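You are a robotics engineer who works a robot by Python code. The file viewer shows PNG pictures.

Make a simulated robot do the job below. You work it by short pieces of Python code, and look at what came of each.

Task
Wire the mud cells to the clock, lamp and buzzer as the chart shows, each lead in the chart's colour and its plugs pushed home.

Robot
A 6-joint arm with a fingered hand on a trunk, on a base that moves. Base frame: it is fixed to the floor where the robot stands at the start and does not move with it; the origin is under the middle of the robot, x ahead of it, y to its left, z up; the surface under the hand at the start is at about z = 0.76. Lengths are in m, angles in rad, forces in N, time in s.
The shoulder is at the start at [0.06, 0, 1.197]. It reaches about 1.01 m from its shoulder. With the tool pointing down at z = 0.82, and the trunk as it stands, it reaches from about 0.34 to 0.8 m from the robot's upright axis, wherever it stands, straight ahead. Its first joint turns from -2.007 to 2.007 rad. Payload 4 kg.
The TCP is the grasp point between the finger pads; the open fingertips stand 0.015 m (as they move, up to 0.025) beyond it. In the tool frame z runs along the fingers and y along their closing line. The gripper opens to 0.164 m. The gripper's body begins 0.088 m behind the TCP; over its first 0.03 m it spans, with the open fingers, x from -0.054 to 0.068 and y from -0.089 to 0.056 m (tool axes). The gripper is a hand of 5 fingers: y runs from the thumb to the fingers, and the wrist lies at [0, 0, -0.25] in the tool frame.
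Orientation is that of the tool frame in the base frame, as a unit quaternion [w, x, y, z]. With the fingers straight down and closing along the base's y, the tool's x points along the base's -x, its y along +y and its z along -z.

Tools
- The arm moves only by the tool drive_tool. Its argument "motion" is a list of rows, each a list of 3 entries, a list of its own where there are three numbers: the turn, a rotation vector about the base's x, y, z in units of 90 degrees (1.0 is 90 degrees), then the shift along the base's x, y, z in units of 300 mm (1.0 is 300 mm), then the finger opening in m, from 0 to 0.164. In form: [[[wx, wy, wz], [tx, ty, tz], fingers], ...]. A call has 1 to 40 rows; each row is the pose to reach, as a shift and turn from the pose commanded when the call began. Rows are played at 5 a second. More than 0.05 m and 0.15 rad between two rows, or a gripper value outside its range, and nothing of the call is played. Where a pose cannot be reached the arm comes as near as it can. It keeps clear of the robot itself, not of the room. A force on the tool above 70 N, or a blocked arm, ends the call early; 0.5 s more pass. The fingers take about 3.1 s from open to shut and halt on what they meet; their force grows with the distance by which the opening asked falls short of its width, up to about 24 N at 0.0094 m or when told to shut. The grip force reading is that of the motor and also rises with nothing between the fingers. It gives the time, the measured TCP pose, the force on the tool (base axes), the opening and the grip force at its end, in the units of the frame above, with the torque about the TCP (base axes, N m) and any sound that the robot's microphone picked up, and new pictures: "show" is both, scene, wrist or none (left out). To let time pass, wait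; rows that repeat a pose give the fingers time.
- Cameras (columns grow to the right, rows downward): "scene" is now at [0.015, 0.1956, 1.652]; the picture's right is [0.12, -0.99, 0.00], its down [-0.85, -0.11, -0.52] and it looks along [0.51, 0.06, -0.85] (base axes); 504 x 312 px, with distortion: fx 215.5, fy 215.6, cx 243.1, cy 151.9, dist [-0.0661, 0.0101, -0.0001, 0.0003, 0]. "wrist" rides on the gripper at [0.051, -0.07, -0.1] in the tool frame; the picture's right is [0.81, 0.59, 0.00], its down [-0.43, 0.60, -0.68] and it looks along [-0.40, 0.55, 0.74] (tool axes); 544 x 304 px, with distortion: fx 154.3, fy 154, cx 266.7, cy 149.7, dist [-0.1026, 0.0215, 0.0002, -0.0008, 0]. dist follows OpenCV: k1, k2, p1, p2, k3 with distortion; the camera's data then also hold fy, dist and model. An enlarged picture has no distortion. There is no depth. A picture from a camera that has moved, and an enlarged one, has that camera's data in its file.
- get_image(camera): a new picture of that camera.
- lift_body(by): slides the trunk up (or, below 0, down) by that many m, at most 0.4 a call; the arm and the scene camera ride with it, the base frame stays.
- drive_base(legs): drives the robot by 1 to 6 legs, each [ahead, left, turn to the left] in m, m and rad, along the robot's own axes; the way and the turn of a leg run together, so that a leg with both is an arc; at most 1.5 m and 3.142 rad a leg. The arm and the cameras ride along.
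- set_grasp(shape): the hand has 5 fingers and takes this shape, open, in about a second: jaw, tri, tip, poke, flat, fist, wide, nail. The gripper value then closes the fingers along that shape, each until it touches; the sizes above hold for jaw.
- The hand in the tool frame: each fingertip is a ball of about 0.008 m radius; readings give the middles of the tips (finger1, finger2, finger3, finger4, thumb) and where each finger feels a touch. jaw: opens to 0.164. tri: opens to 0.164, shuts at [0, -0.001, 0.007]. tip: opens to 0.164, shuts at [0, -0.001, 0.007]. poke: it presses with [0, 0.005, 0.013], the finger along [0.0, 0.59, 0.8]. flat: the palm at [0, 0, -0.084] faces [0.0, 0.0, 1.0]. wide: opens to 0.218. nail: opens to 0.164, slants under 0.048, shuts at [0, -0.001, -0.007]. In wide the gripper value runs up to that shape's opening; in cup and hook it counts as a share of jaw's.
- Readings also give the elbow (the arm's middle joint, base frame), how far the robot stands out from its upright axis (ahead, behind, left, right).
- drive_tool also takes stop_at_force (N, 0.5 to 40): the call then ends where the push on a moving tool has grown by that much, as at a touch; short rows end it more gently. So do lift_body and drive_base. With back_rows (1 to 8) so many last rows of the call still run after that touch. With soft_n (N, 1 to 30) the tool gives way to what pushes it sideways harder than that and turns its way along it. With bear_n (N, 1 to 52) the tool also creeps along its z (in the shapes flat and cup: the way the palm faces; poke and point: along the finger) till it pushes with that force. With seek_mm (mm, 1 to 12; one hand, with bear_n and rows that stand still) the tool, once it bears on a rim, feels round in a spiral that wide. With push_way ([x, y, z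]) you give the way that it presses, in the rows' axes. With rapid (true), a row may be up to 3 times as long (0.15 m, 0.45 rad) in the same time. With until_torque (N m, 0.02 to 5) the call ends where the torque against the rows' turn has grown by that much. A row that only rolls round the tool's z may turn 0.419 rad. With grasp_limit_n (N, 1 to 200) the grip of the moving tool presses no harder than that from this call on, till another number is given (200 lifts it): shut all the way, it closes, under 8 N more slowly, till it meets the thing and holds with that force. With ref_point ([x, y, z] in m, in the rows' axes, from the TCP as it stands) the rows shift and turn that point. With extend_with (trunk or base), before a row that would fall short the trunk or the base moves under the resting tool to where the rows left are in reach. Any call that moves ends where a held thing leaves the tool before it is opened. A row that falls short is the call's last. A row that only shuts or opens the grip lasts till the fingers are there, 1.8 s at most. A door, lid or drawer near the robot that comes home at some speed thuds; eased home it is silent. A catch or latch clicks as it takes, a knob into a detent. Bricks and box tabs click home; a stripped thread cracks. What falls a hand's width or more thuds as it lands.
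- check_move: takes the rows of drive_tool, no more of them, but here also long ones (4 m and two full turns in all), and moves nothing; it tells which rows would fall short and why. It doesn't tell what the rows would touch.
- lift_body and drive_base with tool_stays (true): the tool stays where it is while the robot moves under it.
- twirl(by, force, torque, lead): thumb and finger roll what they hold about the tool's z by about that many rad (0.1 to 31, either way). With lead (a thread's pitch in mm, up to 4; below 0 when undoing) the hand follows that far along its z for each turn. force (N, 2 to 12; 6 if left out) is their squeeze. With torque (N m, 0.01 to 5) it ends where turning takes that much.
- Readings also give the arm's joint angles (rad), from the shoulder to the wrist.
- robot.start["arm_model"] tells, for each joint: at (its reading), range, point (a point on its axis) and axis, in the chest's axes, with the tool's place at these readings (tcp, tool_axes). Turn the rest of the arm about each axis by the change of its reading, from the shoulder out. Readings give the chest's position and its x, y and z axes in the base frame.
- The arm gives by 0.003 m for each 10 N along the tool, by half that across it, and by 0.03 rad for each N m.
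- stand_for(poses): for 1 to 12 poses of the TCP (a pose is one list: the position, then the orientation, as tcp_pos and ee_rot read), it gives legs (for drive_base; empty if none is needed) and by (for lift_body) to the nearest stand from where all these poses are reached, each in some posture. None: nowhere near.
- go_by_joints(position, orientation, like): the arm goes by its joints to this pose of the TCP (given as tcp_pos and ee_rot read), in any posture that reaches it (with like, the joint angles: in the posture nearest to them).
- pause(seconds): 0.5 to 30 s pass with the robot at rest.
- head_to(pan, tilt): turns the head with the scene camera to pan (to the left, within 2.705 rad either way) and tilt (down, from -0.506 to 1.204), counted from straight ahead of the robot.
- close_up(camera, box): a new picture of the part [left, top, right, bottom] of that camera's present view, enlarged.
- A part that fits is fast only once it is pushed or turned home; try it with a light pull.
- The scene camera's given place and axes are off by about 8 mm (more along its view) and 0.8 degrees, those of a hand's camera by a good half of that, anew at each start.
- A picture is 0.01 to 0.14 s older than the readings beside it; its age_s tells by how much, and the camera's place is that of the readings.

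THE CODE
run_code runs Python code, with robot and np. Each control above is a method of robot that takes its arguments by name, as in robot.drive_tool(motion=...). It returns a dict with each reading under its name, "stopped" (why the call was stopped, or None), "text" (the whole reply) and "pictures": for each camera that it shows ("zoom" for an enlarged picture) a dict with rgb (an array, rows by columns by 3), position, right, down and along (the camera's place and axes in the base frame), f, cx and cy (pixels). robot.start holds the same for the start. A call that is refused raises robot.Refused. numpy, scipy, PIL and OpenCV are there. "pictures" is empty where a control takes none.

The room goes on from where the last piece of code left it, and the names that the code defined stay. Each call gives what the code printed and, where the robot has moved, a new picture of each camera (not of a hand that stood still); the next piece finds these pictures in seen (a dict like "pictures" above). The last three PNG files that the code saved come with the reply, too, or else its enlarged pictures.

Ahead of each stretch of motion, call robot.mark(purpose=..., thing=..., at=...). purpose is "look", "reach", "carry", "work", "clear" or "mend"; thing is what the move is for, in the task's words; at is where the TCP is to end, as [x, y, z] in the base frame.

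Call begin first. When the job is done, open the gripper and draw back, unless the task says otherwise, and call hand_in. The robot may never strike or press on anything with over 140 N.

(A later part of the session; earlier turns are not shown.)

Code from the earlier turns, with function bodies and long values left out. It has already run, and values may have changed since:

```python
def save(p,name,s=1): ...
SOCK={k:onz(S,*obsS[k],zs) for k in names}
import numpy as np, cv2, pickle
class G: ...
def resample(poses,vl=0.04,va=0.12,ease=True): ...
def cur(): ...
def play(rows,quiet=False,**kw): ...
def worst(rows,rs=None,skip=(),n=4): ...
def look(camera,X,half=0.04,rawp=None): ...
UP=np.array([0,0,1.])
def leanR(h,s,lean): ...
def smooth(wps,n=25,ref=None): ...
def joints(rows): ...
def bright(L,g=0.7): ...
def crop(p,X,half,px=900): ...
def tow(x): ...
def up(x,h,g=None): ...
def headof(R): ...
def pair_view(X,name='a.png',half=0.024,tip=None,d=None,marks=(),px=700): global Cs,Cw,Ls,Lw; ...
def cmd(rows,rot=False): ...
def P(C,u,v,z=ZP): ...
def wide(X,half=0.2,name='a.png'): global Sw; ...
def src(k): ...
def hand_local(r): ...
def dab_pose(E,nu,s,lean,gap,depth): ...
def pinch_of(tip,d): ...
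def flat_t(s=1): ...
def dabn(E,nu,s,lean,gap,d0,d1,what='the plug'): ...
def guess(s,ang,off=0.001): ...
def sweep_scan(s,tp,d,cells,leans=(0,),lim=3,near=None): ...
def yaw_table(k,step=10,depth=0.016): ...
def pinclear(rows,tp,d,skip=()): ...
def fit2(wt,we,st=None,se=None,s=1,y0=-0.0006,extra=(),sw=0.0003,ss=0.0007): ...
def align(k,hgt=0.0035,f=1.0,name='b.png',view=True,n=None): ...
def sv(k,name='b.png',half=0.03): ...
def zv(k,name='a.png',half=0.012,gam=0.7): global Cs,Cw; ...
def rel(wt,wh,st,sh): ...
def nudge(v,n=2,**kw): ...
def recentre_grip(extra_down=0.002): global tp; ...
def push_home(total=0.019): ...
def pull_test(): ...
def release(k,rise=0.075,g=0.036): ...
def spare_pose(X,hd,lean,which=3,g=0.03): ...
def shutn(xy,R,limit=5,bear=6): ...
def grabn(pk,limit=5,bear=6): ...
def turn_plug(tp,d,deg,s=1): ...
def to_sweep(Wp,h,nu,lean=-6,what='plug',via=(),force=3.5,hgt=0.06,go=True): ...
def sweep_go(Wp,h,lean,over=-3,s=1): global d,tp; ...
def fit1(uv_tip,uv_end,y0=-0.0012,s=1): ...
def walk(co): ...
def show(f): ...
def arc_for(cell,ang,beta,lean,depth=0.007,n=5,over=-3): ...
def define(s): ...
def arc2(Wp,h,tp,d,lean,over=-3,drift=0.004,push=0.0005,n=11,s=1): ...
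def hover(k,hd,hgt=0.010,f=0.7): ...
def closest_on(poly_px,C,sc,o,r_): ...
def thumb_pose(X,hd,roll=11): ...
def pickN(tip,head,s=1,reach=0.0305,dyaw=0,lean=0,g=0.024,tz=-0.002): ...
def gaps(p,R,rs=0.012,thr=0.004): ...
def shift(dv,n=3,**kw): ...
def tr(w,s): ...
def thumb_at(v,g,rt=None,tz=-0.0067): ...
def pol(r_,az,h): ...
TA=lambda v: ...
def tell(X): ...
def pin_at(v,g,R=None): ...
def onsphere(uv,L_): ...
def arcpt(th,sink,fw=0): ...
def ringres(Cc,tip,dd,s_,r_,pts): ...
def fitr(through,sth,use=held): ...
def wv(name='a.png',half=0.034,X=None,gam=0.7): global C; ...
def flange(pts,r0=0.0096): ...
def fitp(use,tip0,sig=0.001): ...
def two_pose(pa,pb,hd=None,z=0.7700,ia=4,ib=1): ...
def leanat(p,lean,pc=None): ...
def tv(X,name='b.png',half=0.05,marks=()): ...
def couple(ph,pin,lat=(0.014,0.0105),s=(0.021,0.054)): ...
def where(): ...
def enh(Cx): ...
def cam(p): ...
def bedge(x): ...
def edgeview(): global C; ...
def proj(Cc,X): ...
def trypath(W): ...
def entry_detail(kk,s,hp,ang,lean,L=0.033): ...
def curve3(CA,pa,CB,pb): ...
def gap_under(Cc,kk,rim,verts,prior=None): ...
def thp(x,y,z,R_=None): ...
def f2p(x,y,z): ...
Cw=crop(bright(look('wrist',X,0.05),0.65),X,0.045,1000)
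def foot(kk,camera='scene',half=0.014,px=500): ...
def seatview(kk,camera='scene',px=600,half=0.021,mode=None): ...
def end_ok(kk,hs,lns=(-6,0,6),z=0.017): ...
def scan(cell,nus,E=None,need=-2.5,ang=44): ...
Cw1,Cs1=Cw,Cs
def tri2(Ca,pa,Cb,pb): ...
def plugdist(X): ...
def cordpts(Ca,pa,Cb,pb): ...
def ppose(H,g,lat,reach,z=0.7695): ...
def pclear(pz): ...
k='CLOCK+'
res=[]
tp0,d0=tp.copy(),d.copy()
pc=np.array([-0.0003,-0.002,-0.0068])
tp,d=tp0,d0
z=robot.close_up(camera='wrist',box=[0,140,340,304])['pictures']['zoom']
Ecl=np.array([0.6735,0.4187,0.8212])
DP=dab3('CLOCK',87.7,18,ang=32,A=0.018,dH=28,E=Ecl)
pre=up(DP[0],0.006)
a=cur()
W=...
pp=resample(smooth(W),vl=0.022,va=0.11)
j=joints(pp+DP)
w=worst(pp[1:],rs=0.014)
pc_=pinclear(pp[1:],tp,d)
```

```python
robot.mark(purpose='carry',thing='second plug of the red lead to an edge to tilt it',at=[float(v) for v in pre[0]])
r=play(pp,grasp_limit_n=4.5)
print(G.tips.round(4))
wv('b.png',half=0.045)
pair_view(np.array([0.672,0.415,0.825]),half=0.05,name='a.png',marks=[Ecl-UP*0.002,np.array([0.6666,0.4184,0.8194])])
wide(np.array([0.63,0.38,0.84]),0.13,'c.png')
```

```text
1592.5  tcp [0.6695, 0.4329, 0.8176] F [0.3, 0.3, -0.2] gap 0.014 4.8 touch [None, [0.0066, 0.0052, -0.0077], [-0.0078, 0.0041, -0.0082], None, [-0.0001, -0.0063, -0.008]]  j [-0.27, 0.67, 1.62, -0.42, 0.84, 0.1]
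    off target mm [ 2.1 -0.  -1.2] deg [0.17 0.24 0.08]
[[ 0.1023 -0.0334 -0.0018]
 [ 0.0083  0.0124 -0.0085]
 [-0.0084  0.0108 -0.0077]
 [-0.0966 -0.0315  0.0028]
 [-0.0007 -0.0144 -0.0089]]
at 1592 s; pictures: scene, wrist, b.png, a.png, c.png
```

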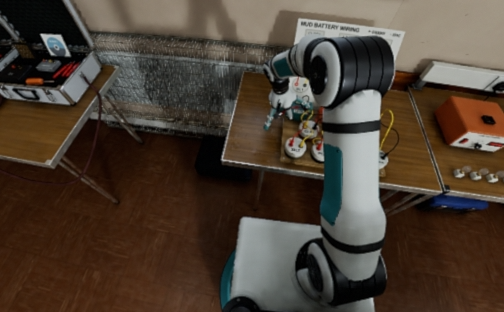

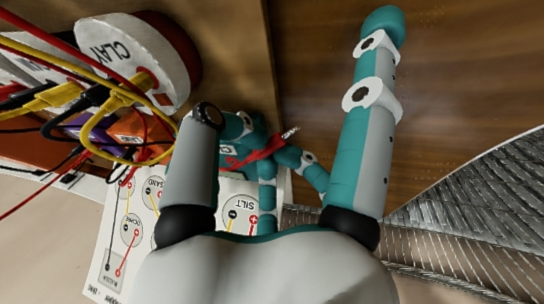

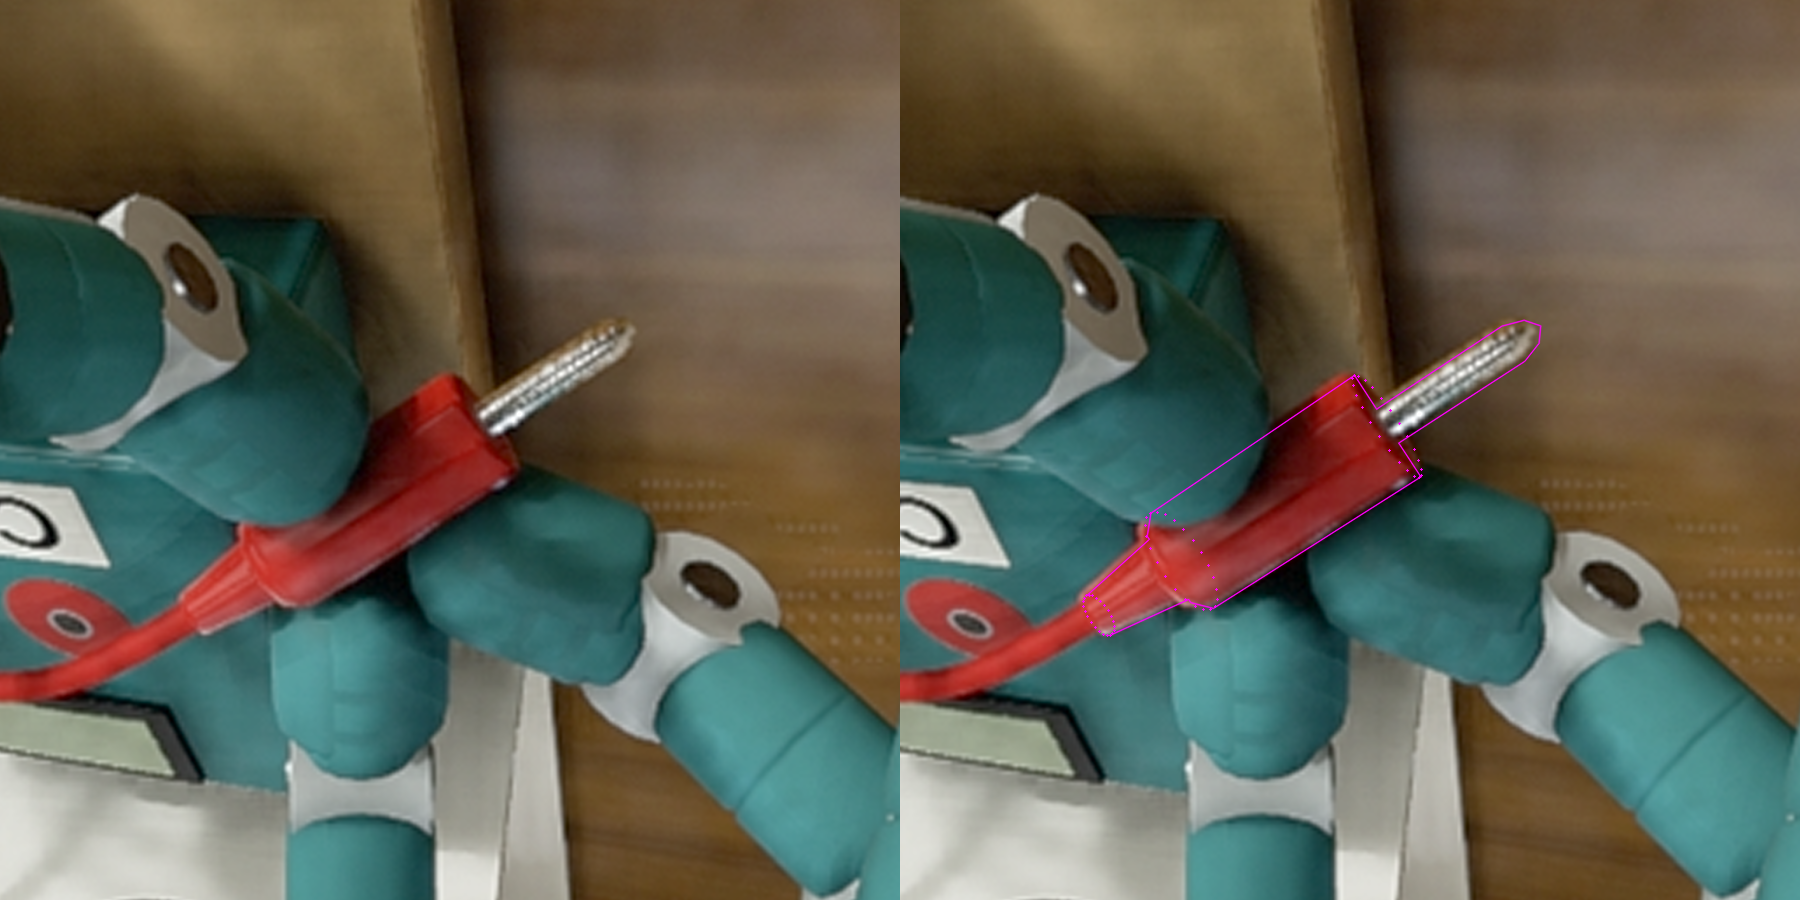

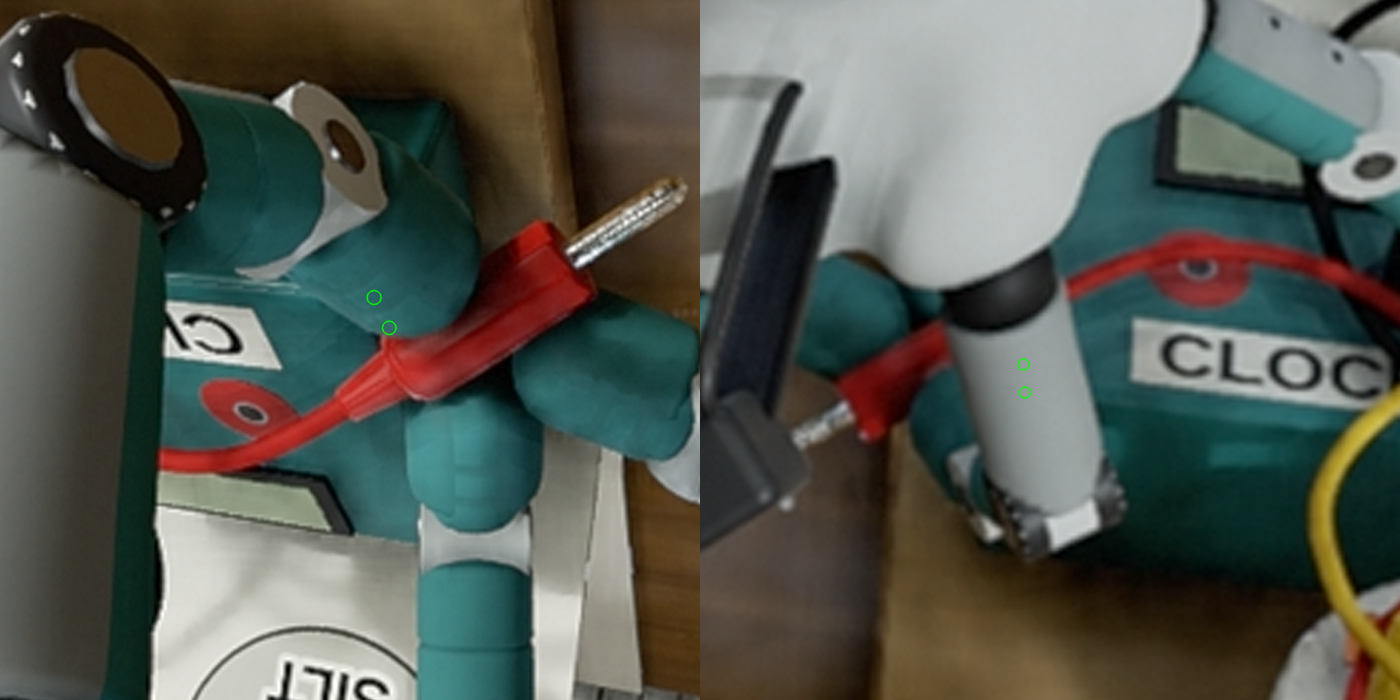

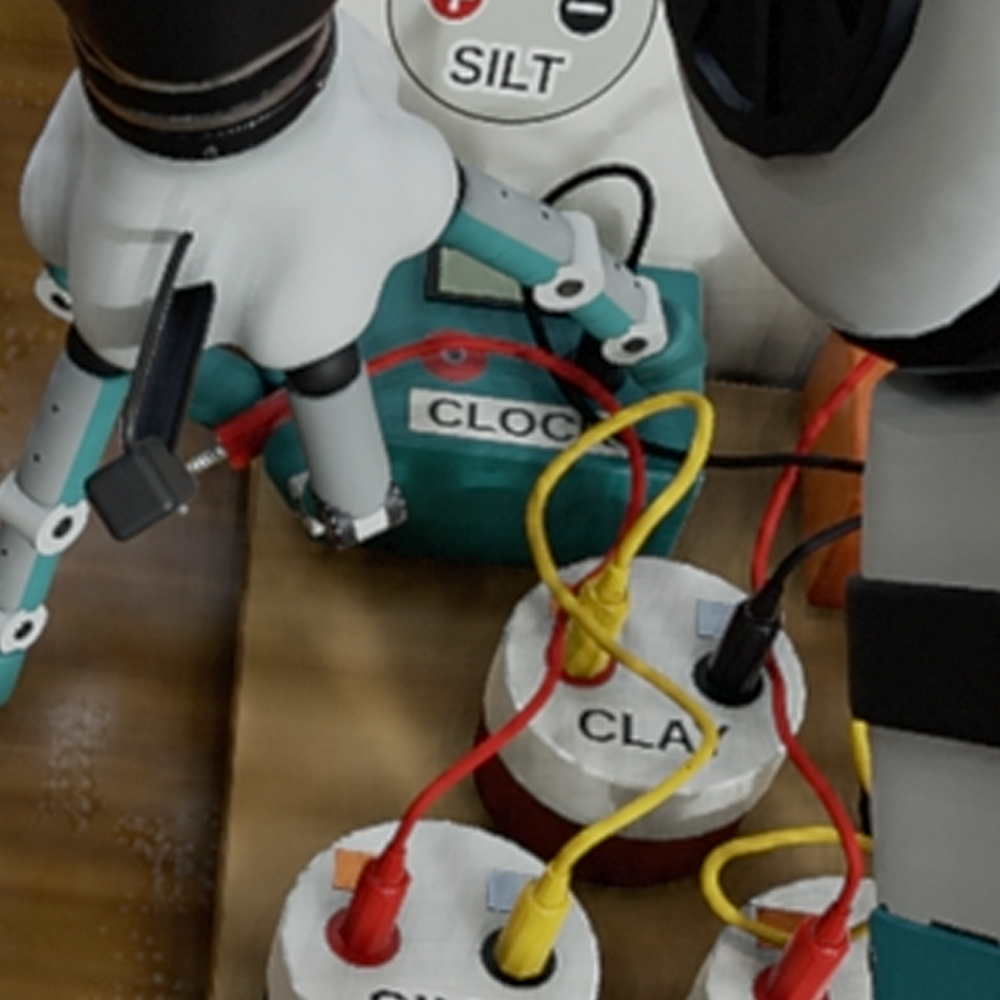

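```python
Hs=P(Cw,248,412,0.821); print('hole by the wrist camera',((Hs-SOCK[k])*1000).round(1))
off=(Hs-SOCK[k])*(1,1,0)
if np.linalg.norm(off)<0.003:
    DP=dab3('CLOCK',87.7,18,ang=33,A=0.018,dH=28,E=Ecl+off*0.6,n=7,a0=5)
    print(worst(DP,rs=0.014)[:3])
    robot.mark(purpose='work',thing='tilt the plug on the edge of the clock',at=[float(v) for v in DP[-1][0]])
    r=play(cmd(DP,rot=True),stop_at_force=6,grasp_limit_n=4.0)
    print(G.tips.round(4))
    X=tow(np.array((0,0,-0.006))); C=crop(bright(look('wrist',X,0.05),0.7),X,0.045,900); save(C['rgb'],'b.png')
```

```text
hole by the wrist camera [-0.7 -2.  -0. ]
[(-0.6, 'CLOCK', 'fin2', 6), (3.4, 'table', 'spare0', 6), (5.6, 'plug CLOCK-', 'spare3', 6)]
1594.4  tcp [0.6687, 0.4296, 0.8005] F [0.1, 0.3, 0.4] gap 0.013 3.9 touch [None, [0.007, 0.0054, -0.003], [-0.0062, 0.0055, -0.009], None, [0.0012, -0.0077, -0.0061]]  j [-0.27, 0.7, 1.63, -0.44, 0.8, 0.12]
    off target mm [ 2.4  1.1 -1.2] deg [ 0.39 -0.12  0.09]
[[ 0.0981 -0.0321  0.0009]
 [ 0.0084  0.0114 -0.0087]
 [-0.0071  0.0104 -0.0076]
 [-0.0979 -0.0327  0.0016]
 [-0.0001 -0.0134 -0.0092]]
at 1594 s; pictures: scene, wrist, b.png
```

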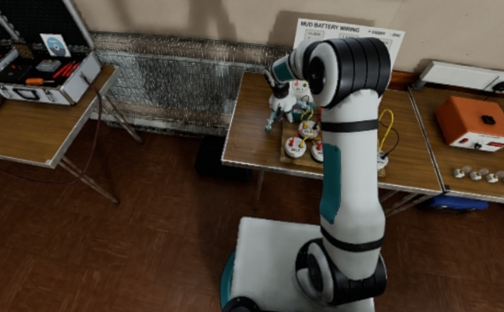

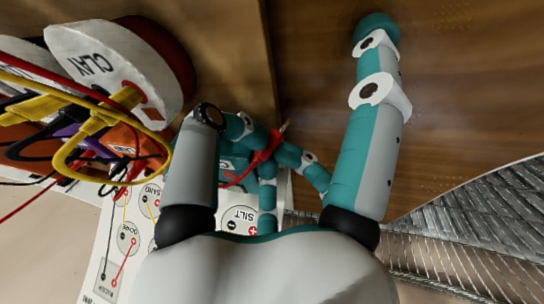

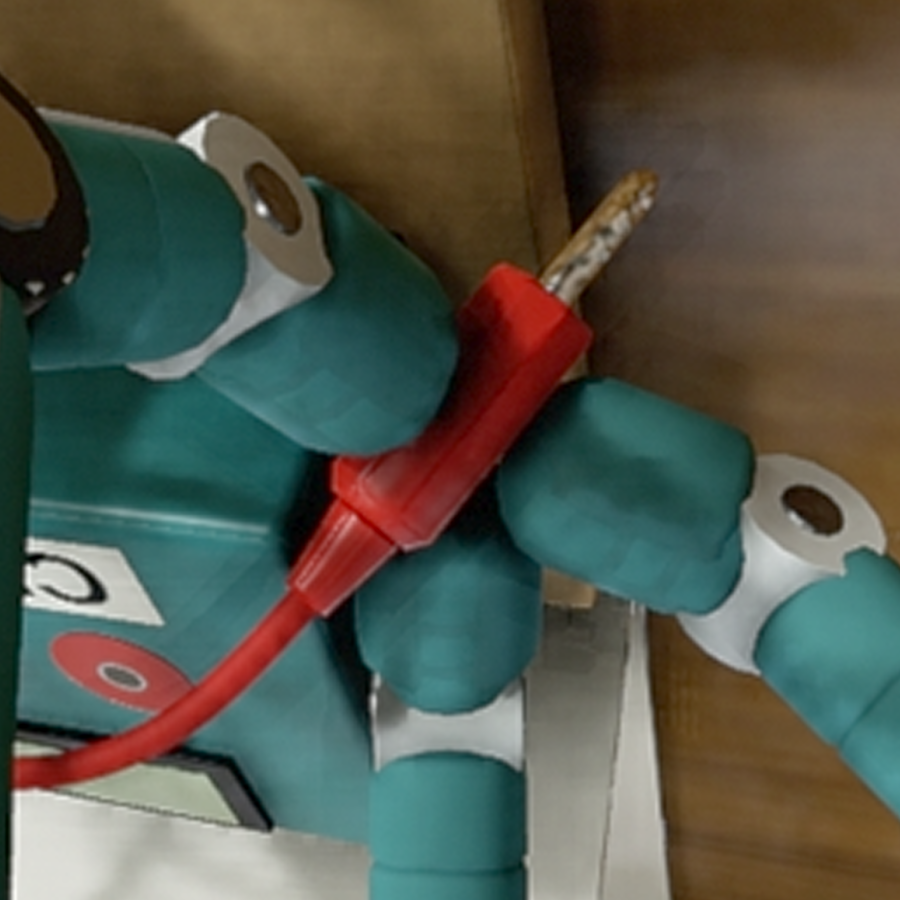

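```python
tl=np.radians(33); d=np.array([np.cos(tl),0,np.sin(tl)]); tp=np.array([0,-0.002,-0.0065])+d*0.034
tp,d=fitR({'bot':[(499,265),(593,333)],'sh':[(335,459),(430,545)],'bb':[(340,500),(398,548)],'be':[(288,582),(326,616)]},pts=[(0,(652,175))])
wv()
pose_scan((26,30,34),(90,96,102,108,114))
show(zv); show(zz); show(end_scan)
```

```text
tip [ 0.0277 -0.0025  0.0156] down 38.9 side -0.7 pinch [-0.0009 -0.0021 -0.0075] reach 0.0368 offs 1.6 rms 1.68 tips [np.float64(0.0152), np.float64(0.013), np.float64(0.0115)]
lean 26 slant 65 90(h88): 6 pCLOCK-/tip2, up 17 pCLOCK-/tip2, see 4 | 96(h94): 8 pCLOCK-/tip2, up 19 pCLOCK-/tip2, see 9 | 102(h100): 7 pCLOCK-/tip4, up 19 CLOCK/fin1, see 14 | 108(h106): 6 pCLOCK-/tip4, up 19 CLOCK/fin1, see 13 | 114(h112): 5 pCLOCK-/tip4, up 18 pCLOCK-/tip4, see 2
lean 30 slant 69 90(h88): 8 pCLOCK-/tip2, up 18 pCLOCK-/tip2, see 1 | 96(h94): 10 pCLOCK-/tip2, up 18 CLOCK/fin1, see 5 | 102(h100): 10 pCLOCK-/tip4, up 18 CLOCK/fin1, see 10 | 108(h106): 8 pCLOCK-/tip4, up 18 CLOCK/fin1, see 14 | 114(h112): 8 pCLOCK-/tip4, up 18 CLOCK/fin1, see 10
lean 34 slant 73 90(h87): 10 pCLOCK-/tip2, up 17 CLOCK/fin1, see -2 | 96(h93): 12 pCLOCK-/tip2, up 17 CLOCK/fin1, see 1 | 102(h99): 12 pCLOCK-/tip4, up 17 CLOCK/fin1, see 5 | 108(h105): 11 pCLOCK-/tip4, up 17 CLOCK/fin1, see 9 | 114(h111): 10 pCLOCK-/tip4, up 14 board/spare0, see 13
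def zv (k, name='a.png', half=0.012, gam=0.7) : X=((SOCK[k]+G.ow)+(UP*0.004)); pair_view(X,name,half=half); save(np.hstack([bright(Cw,gam)['rgb'],bright(Cs,gam)['rgb']]),name); return

def zz (F, name='a.png', gain=110) : L=look('wrist',F,0.012); Cz=crop(L,F,0.0065,800); im=((np.clip((Cz['rgb']/gain),0,1)**0.6)*255).astype(np.uint8); Ls=look('scene',F,0.012); acc=Ls['rgb'].astype(float); L276: for range(3); i=it; acc=(acc+=look('scene',F,0.012)['rgb']); >L276; L322: Ls['rgb']=(acc/4).astype(np.uint8); Cy=crop(Ls,F,0.008,800); im2=((np.clip((Cy['rgb']/(gain+40)),0,1)**0.6)*255).astype(np.uint8); save(np.hstack([im,im2]),name); return

def end_scan (hs, lns=(0,), z=0.016) : pc=np.array([0,-0.001,G.tz]); G.spare='hard'; o=[]; L108: for hs; h=it; L118: for lns; ln=it; R=leanR(h,1,ln); w=handclear([(((SOCK[k]+(UP*z))-R.apply(pc)),R,0)],0.012,None); o.append(('%d/%+d: %.0f(%s,%s)'%[h,ln]+w)); >L118; L312: >L108; L320: G.spare='now'; print(' | '.join(o)); return
at 1594 s; pictures: a.png
```

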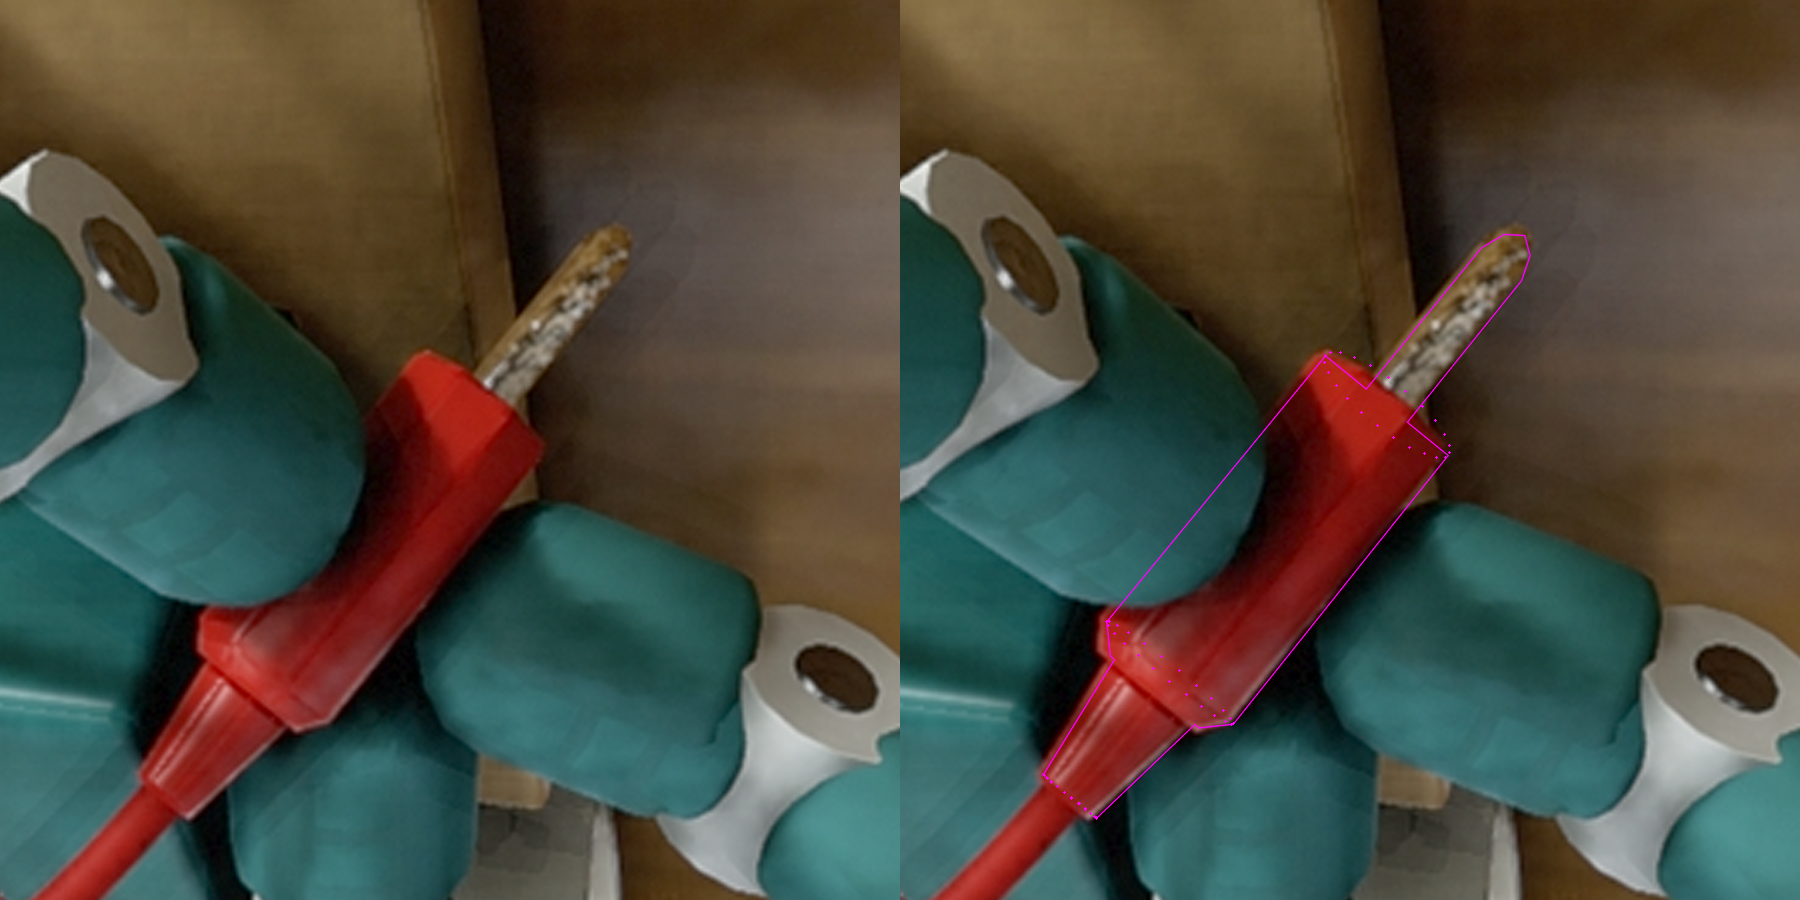

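```python
r=to_hole2(104,28,[],'second plug of the red lead to CLOCK+',h=0.006,out=0.005,rise=0.05,last=((-0.006,0.024,0.012),(-0.002,0.008,0.006)),vl=0.02)
print(G.tips.round(4))
wide(np.array([0.66,0.38,0.84]),0.11,'c.png')
```

```text
8 0.0 [0.02, 0.04, 0.07, 0.06, 0.07, 0.1] (np.float64(0.81), np.float64(1.07)) (np.float64(0.1), np.float64(0.35)) [(8.0, 'plug CLOCK-', 'tip4', 4), (22.0, 'CLOCK', 'spare0', 4), (30.2, 'board', 'spare0', 4), (35.5, 'plug LAMP+', 'spare3', 4)] (16.3, 'CLOCK', 1) | end:  [0.7046 0.3718 0.8538]
1596.5  tcp [0.7062, 0.3719, 0.8537] F [0.0, 0.3, 0.0] gap 0.0127 4.7 touch [None, [0.0073, 0.0051, -0.0038], [-0.0059, 0.005, -0.0091], None, [-0.0003, -0.0079, -0.0072]]  j [-0.23, 0.74, 1.44, -0.57, 1.04, 0.33]
    off target mm [ 1.6  0.1 -0.1] deg [0.02 0.05 0.06]
[[ 0.095  -0.0312  0.0012]
 [ 0.0084  0.0114 -0.0087]
 [-0.0068  0.01   -0.0082]
 [-0.0956 -0.0314  0.0023]
 [ 0.0001 -0.0137 -0.0087]]
at 1597 s; pictures: scene, wrist, a.png, b.png, c.png
```

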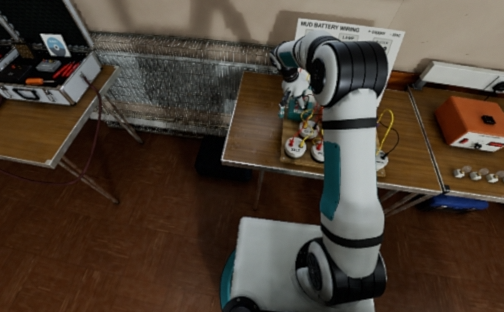

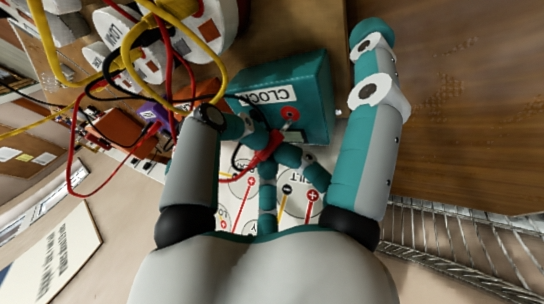

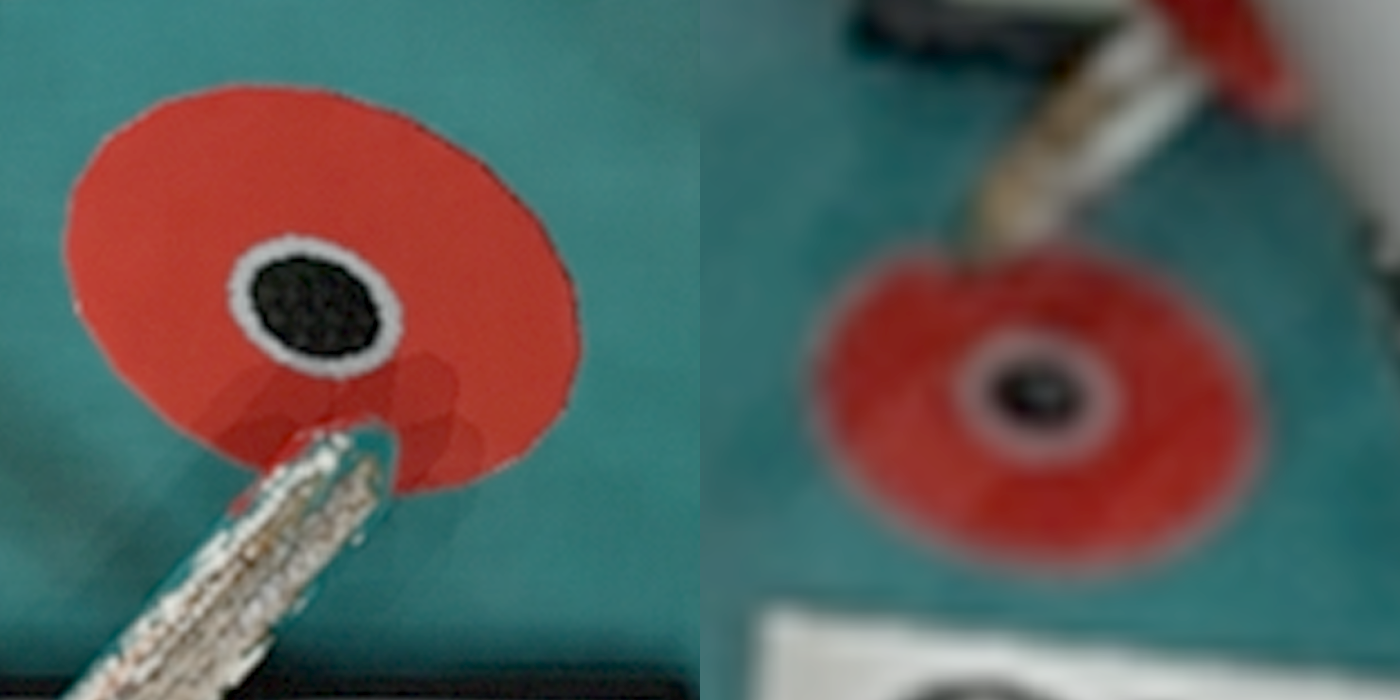

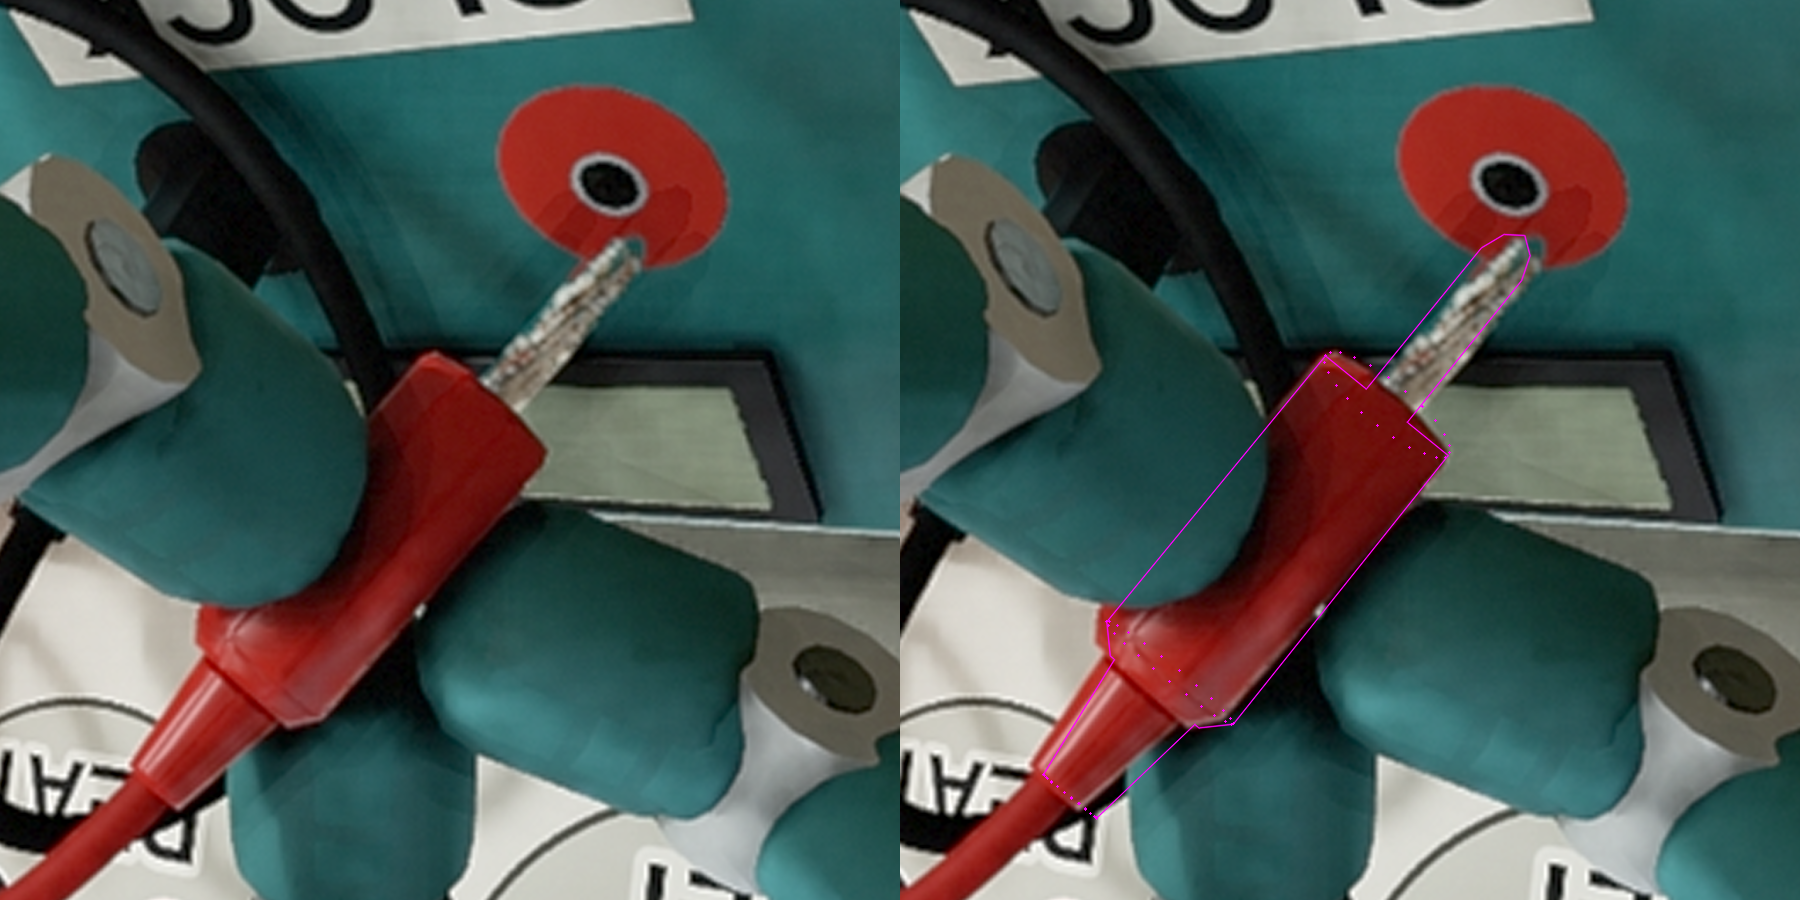

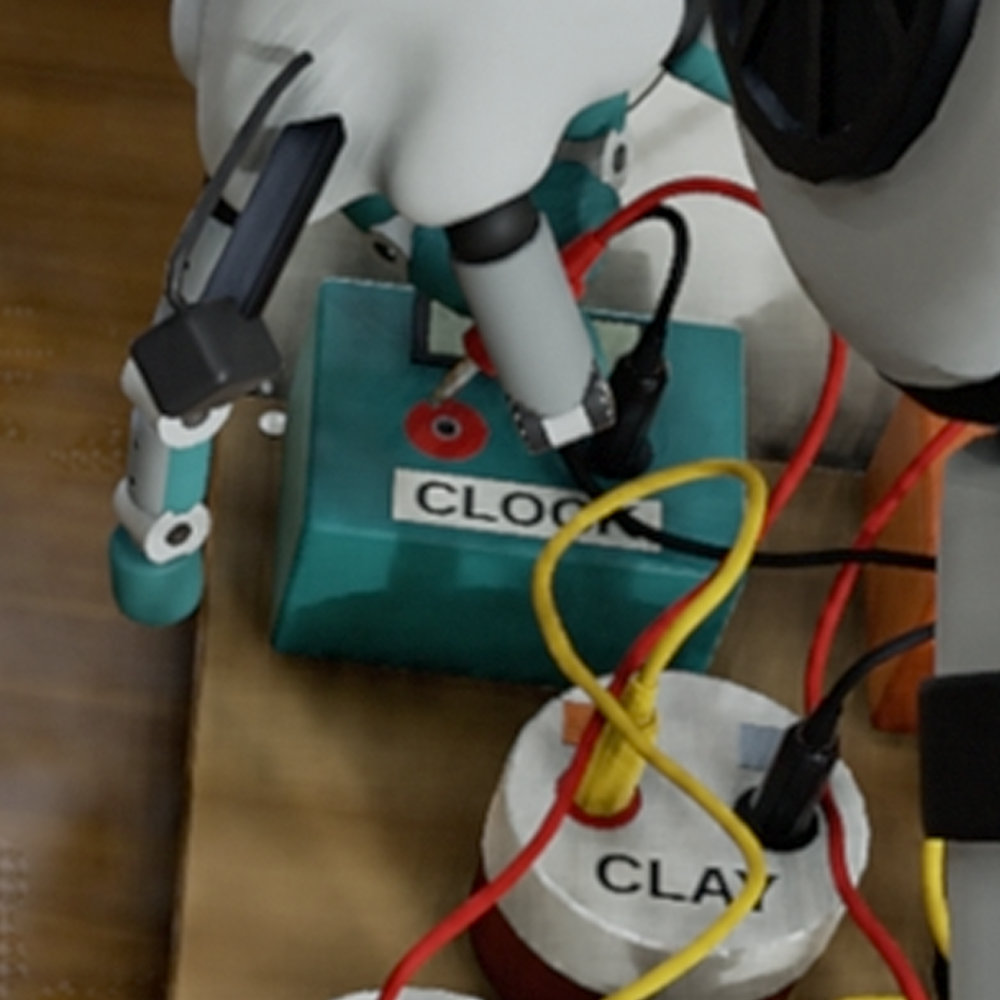

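```python
tp,d=fitR({'bot':[(430,352),(546,452)],'sh':[(198,612),(322,720)],'bb':[(204,660),(277,720)],'be':[(132,767),(180,808)]},pts=[(0,(638,239))])
e1=off5((387,426),(315,305),red=True)
s1=rel((387,426),(315,305),(963,270),(1040,395))
e2=s1-G.R.apply(d)*0.0013
print(e1*1000,e2*1000)
wv('b.png')
```

```text
tip [ 0.0286 -0.0025  0.0141] down 37.5 side -0.4 pinch [-0.0004 -0.0022 -0.0082] reach 0.0365 offs 0.9 rms 1.91 tips [np.float64(0.0148), np.float64(0.0128), np.float64(0.0115)]
   flange 132 [-0.99 -1.23  2.44] rms 0.097
   tip [2.2 3.3 4.2] off the ray 0.3 e [2.3 2.8 5.4] slant 65.5
tip - hole mm [0.42 4.69 6.29] miss 0.17 model [1.2 1.6 6.8]
[2.2972 2.7589 5.3663] [0.5456 4.1704 7.4734]
at 1597 s; pictures: b.png
```

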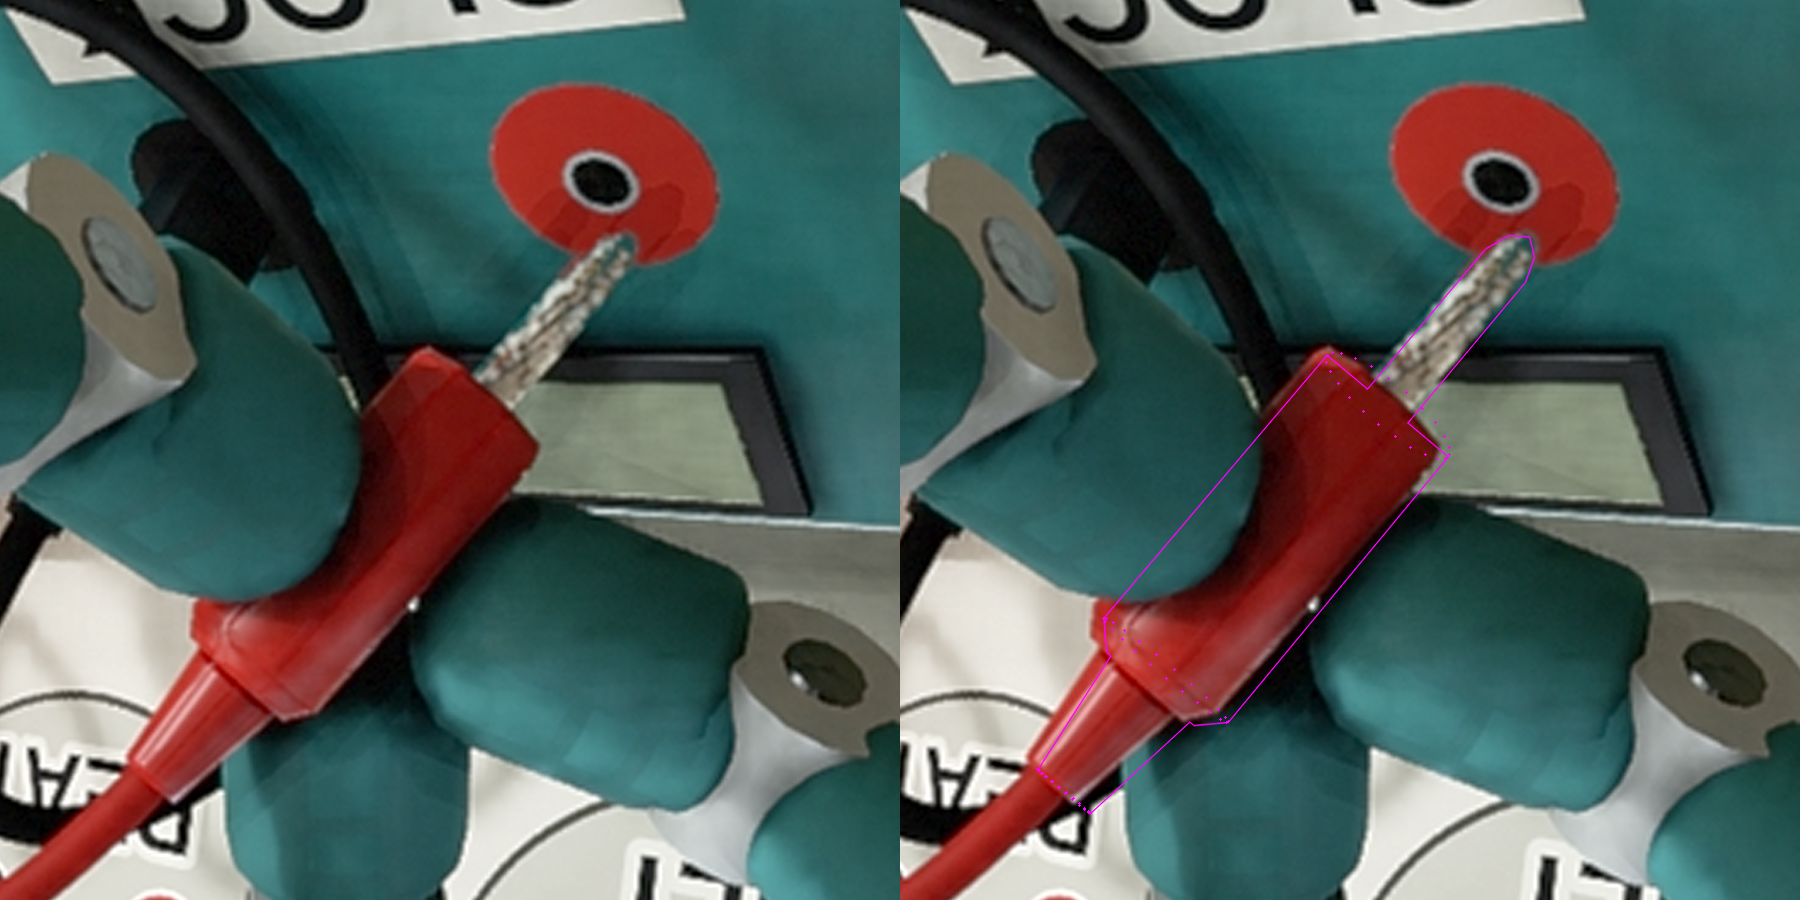

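```python
e=0.35*e1+0.65*e2
Harm=tow(tp-d*0.0013)-e
r=over5(e,'second plug of the red lead',more=0,h=0.0028)
```

```text
[(4.8, 'plug CLOCK-', 'tip4', 2), (19.1, 'CLOCK', 'spare0', 2), (25.3, 'board', 'spare0', 3)] 15
1597.8  tcp [0.7044, 0.3698, 0.8501] F [0.5, 0.1, -0.5] gap 0.0127 4.3 touch [None, [0.0065, 0.0049, -0.0028], [-0.0059, 0.0055, -0.009], None, [-0.0002, -0.0088, -0.0076]]  j [-0.22, 0.74, 1.45, -0.58, 1.03, 0.34]
    off target mm [0.9 1.6 0.2] deg [0.02 0.05 0.06]
   by the arm [-0.6  1.6  3.1]
at 1598 s; pictures: scene, wrist, a.png, b.png
```

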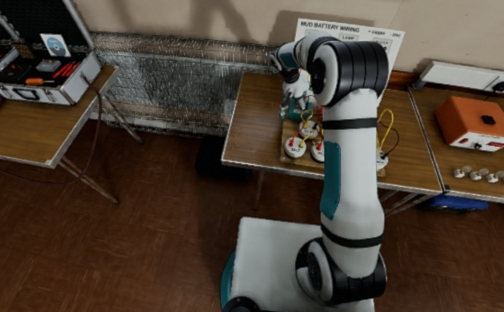

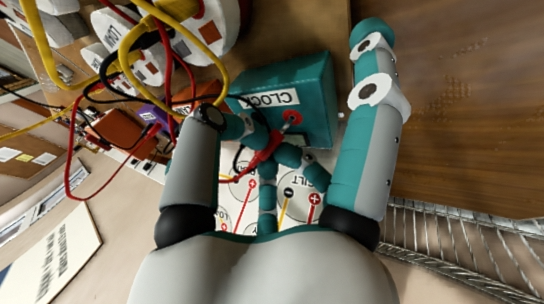

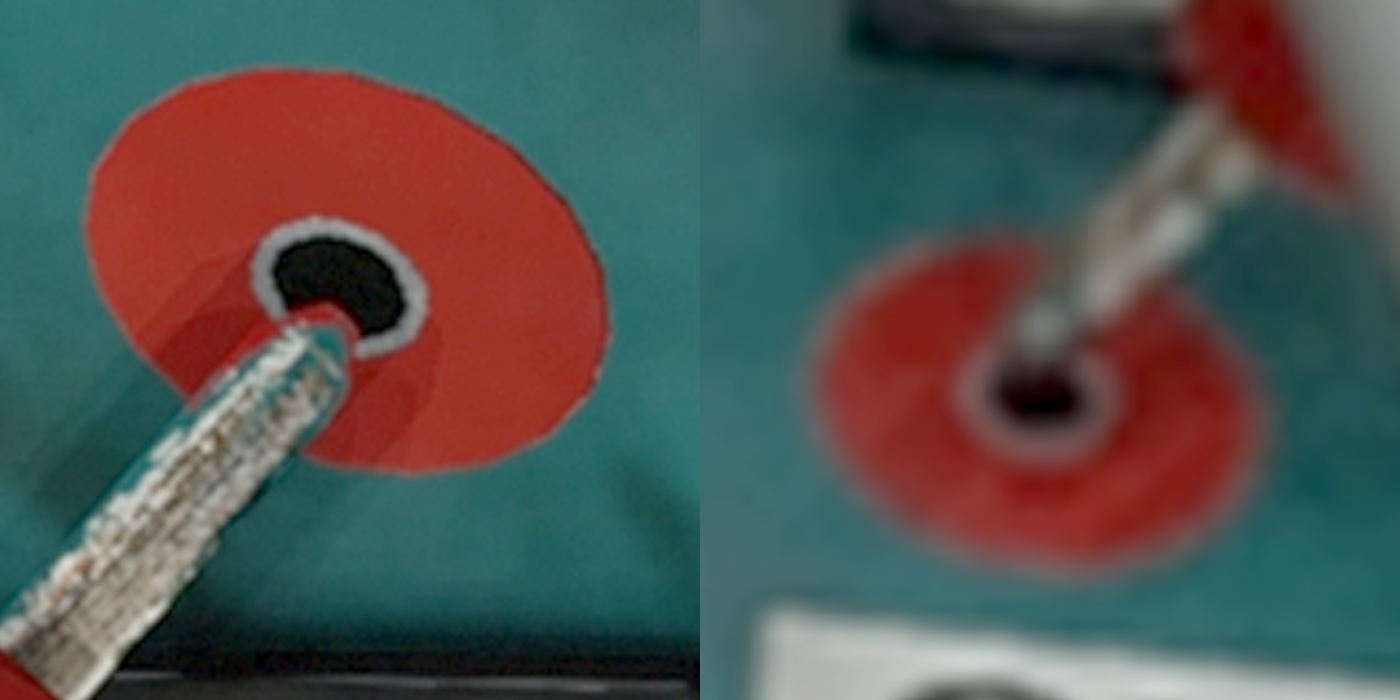

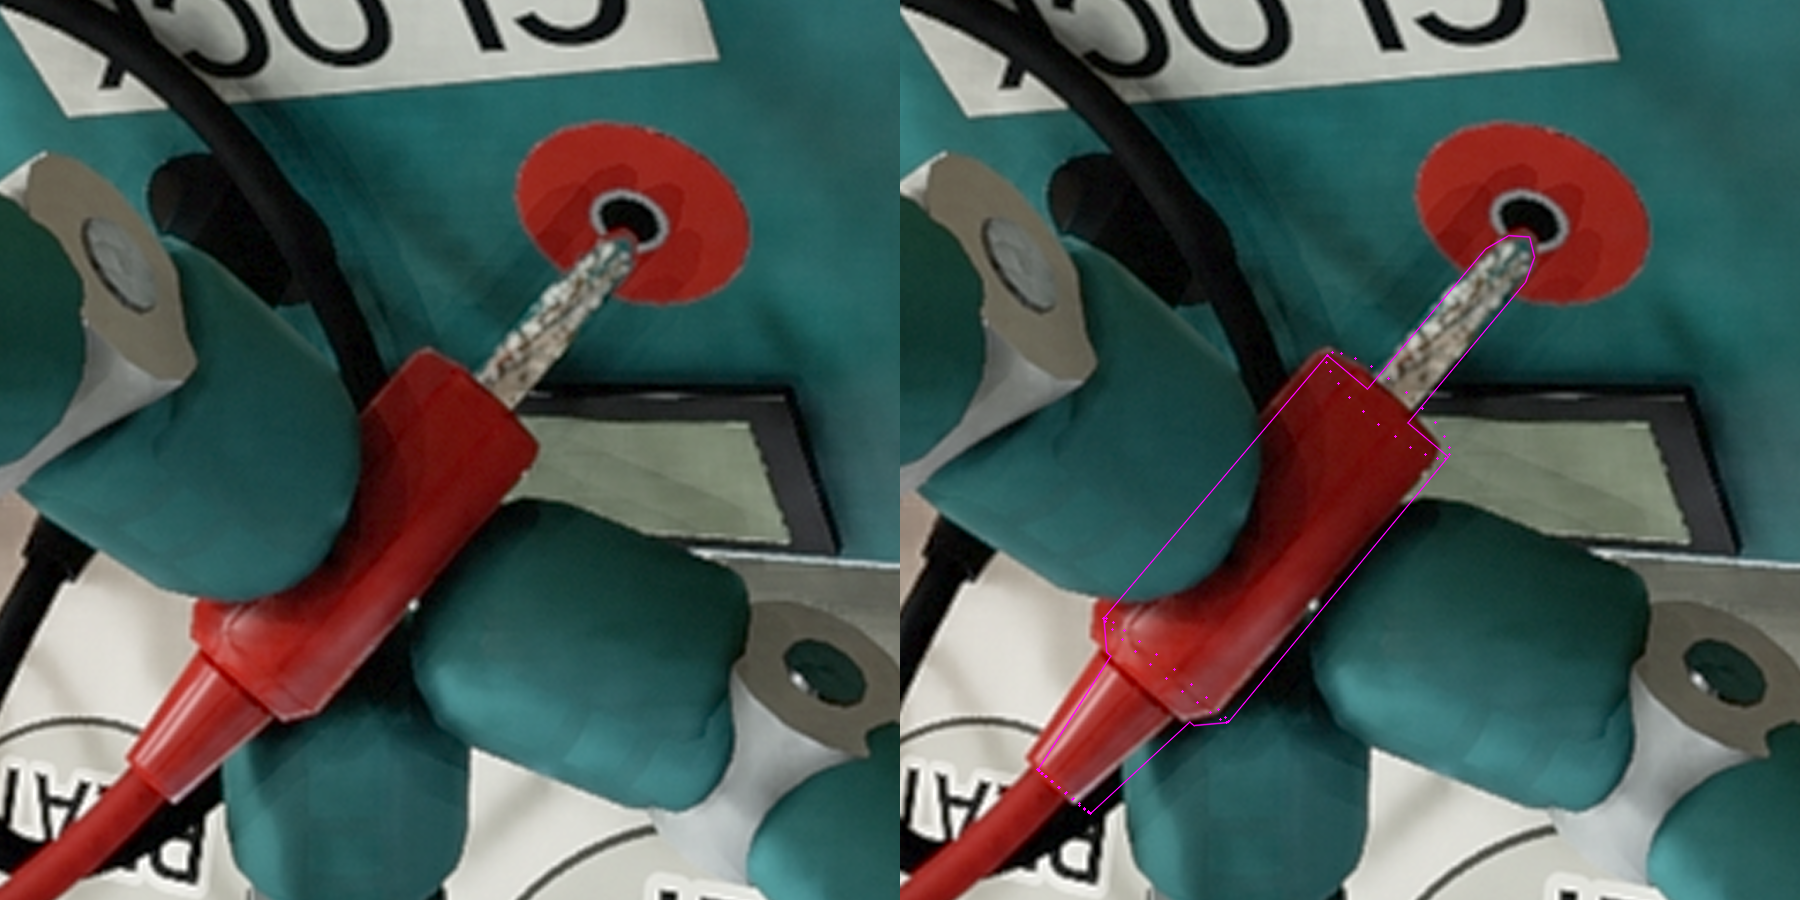

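```python
e1=off5((347,309),(339,286),red=True)
for st in ((1022,352),(1020,362)):
    s1=rel((347,309),(339,286),st,(1040,395))
e2=s1-G.R.apply(d)*0.0013
print(e1*1000,e2*1000,(tow(tp-d*0.0013)-Harm)*1000)
F=flange(Cw,P(Cw,339,286,0.821)); zz(F,gain=200)
```

```text
flange 133 [-1.82 -0.03  2.48] rms 0.085
   tip [1.  0.  0.4] off the ray 0.5 e [ 1.1 -0.5  1.5] slant 65.5
tip - hole mm [-0.95  1.51  2.85] miss 0.4 model [-0.6 -0.5  3.2]
tip - hole mm [-1.    1.48  2.6 ] miss 0.18 model [-0.6 -0.5  3.2]
[ 1.1317 -0.515   1.5338] [-0.877   0.9569  3.7831] [-0.6414  1.5764  3.1359]
   flange 133 [-1.82 -0.03  2.48] rms 0.085
at 1598 s; pictures: a.png
```

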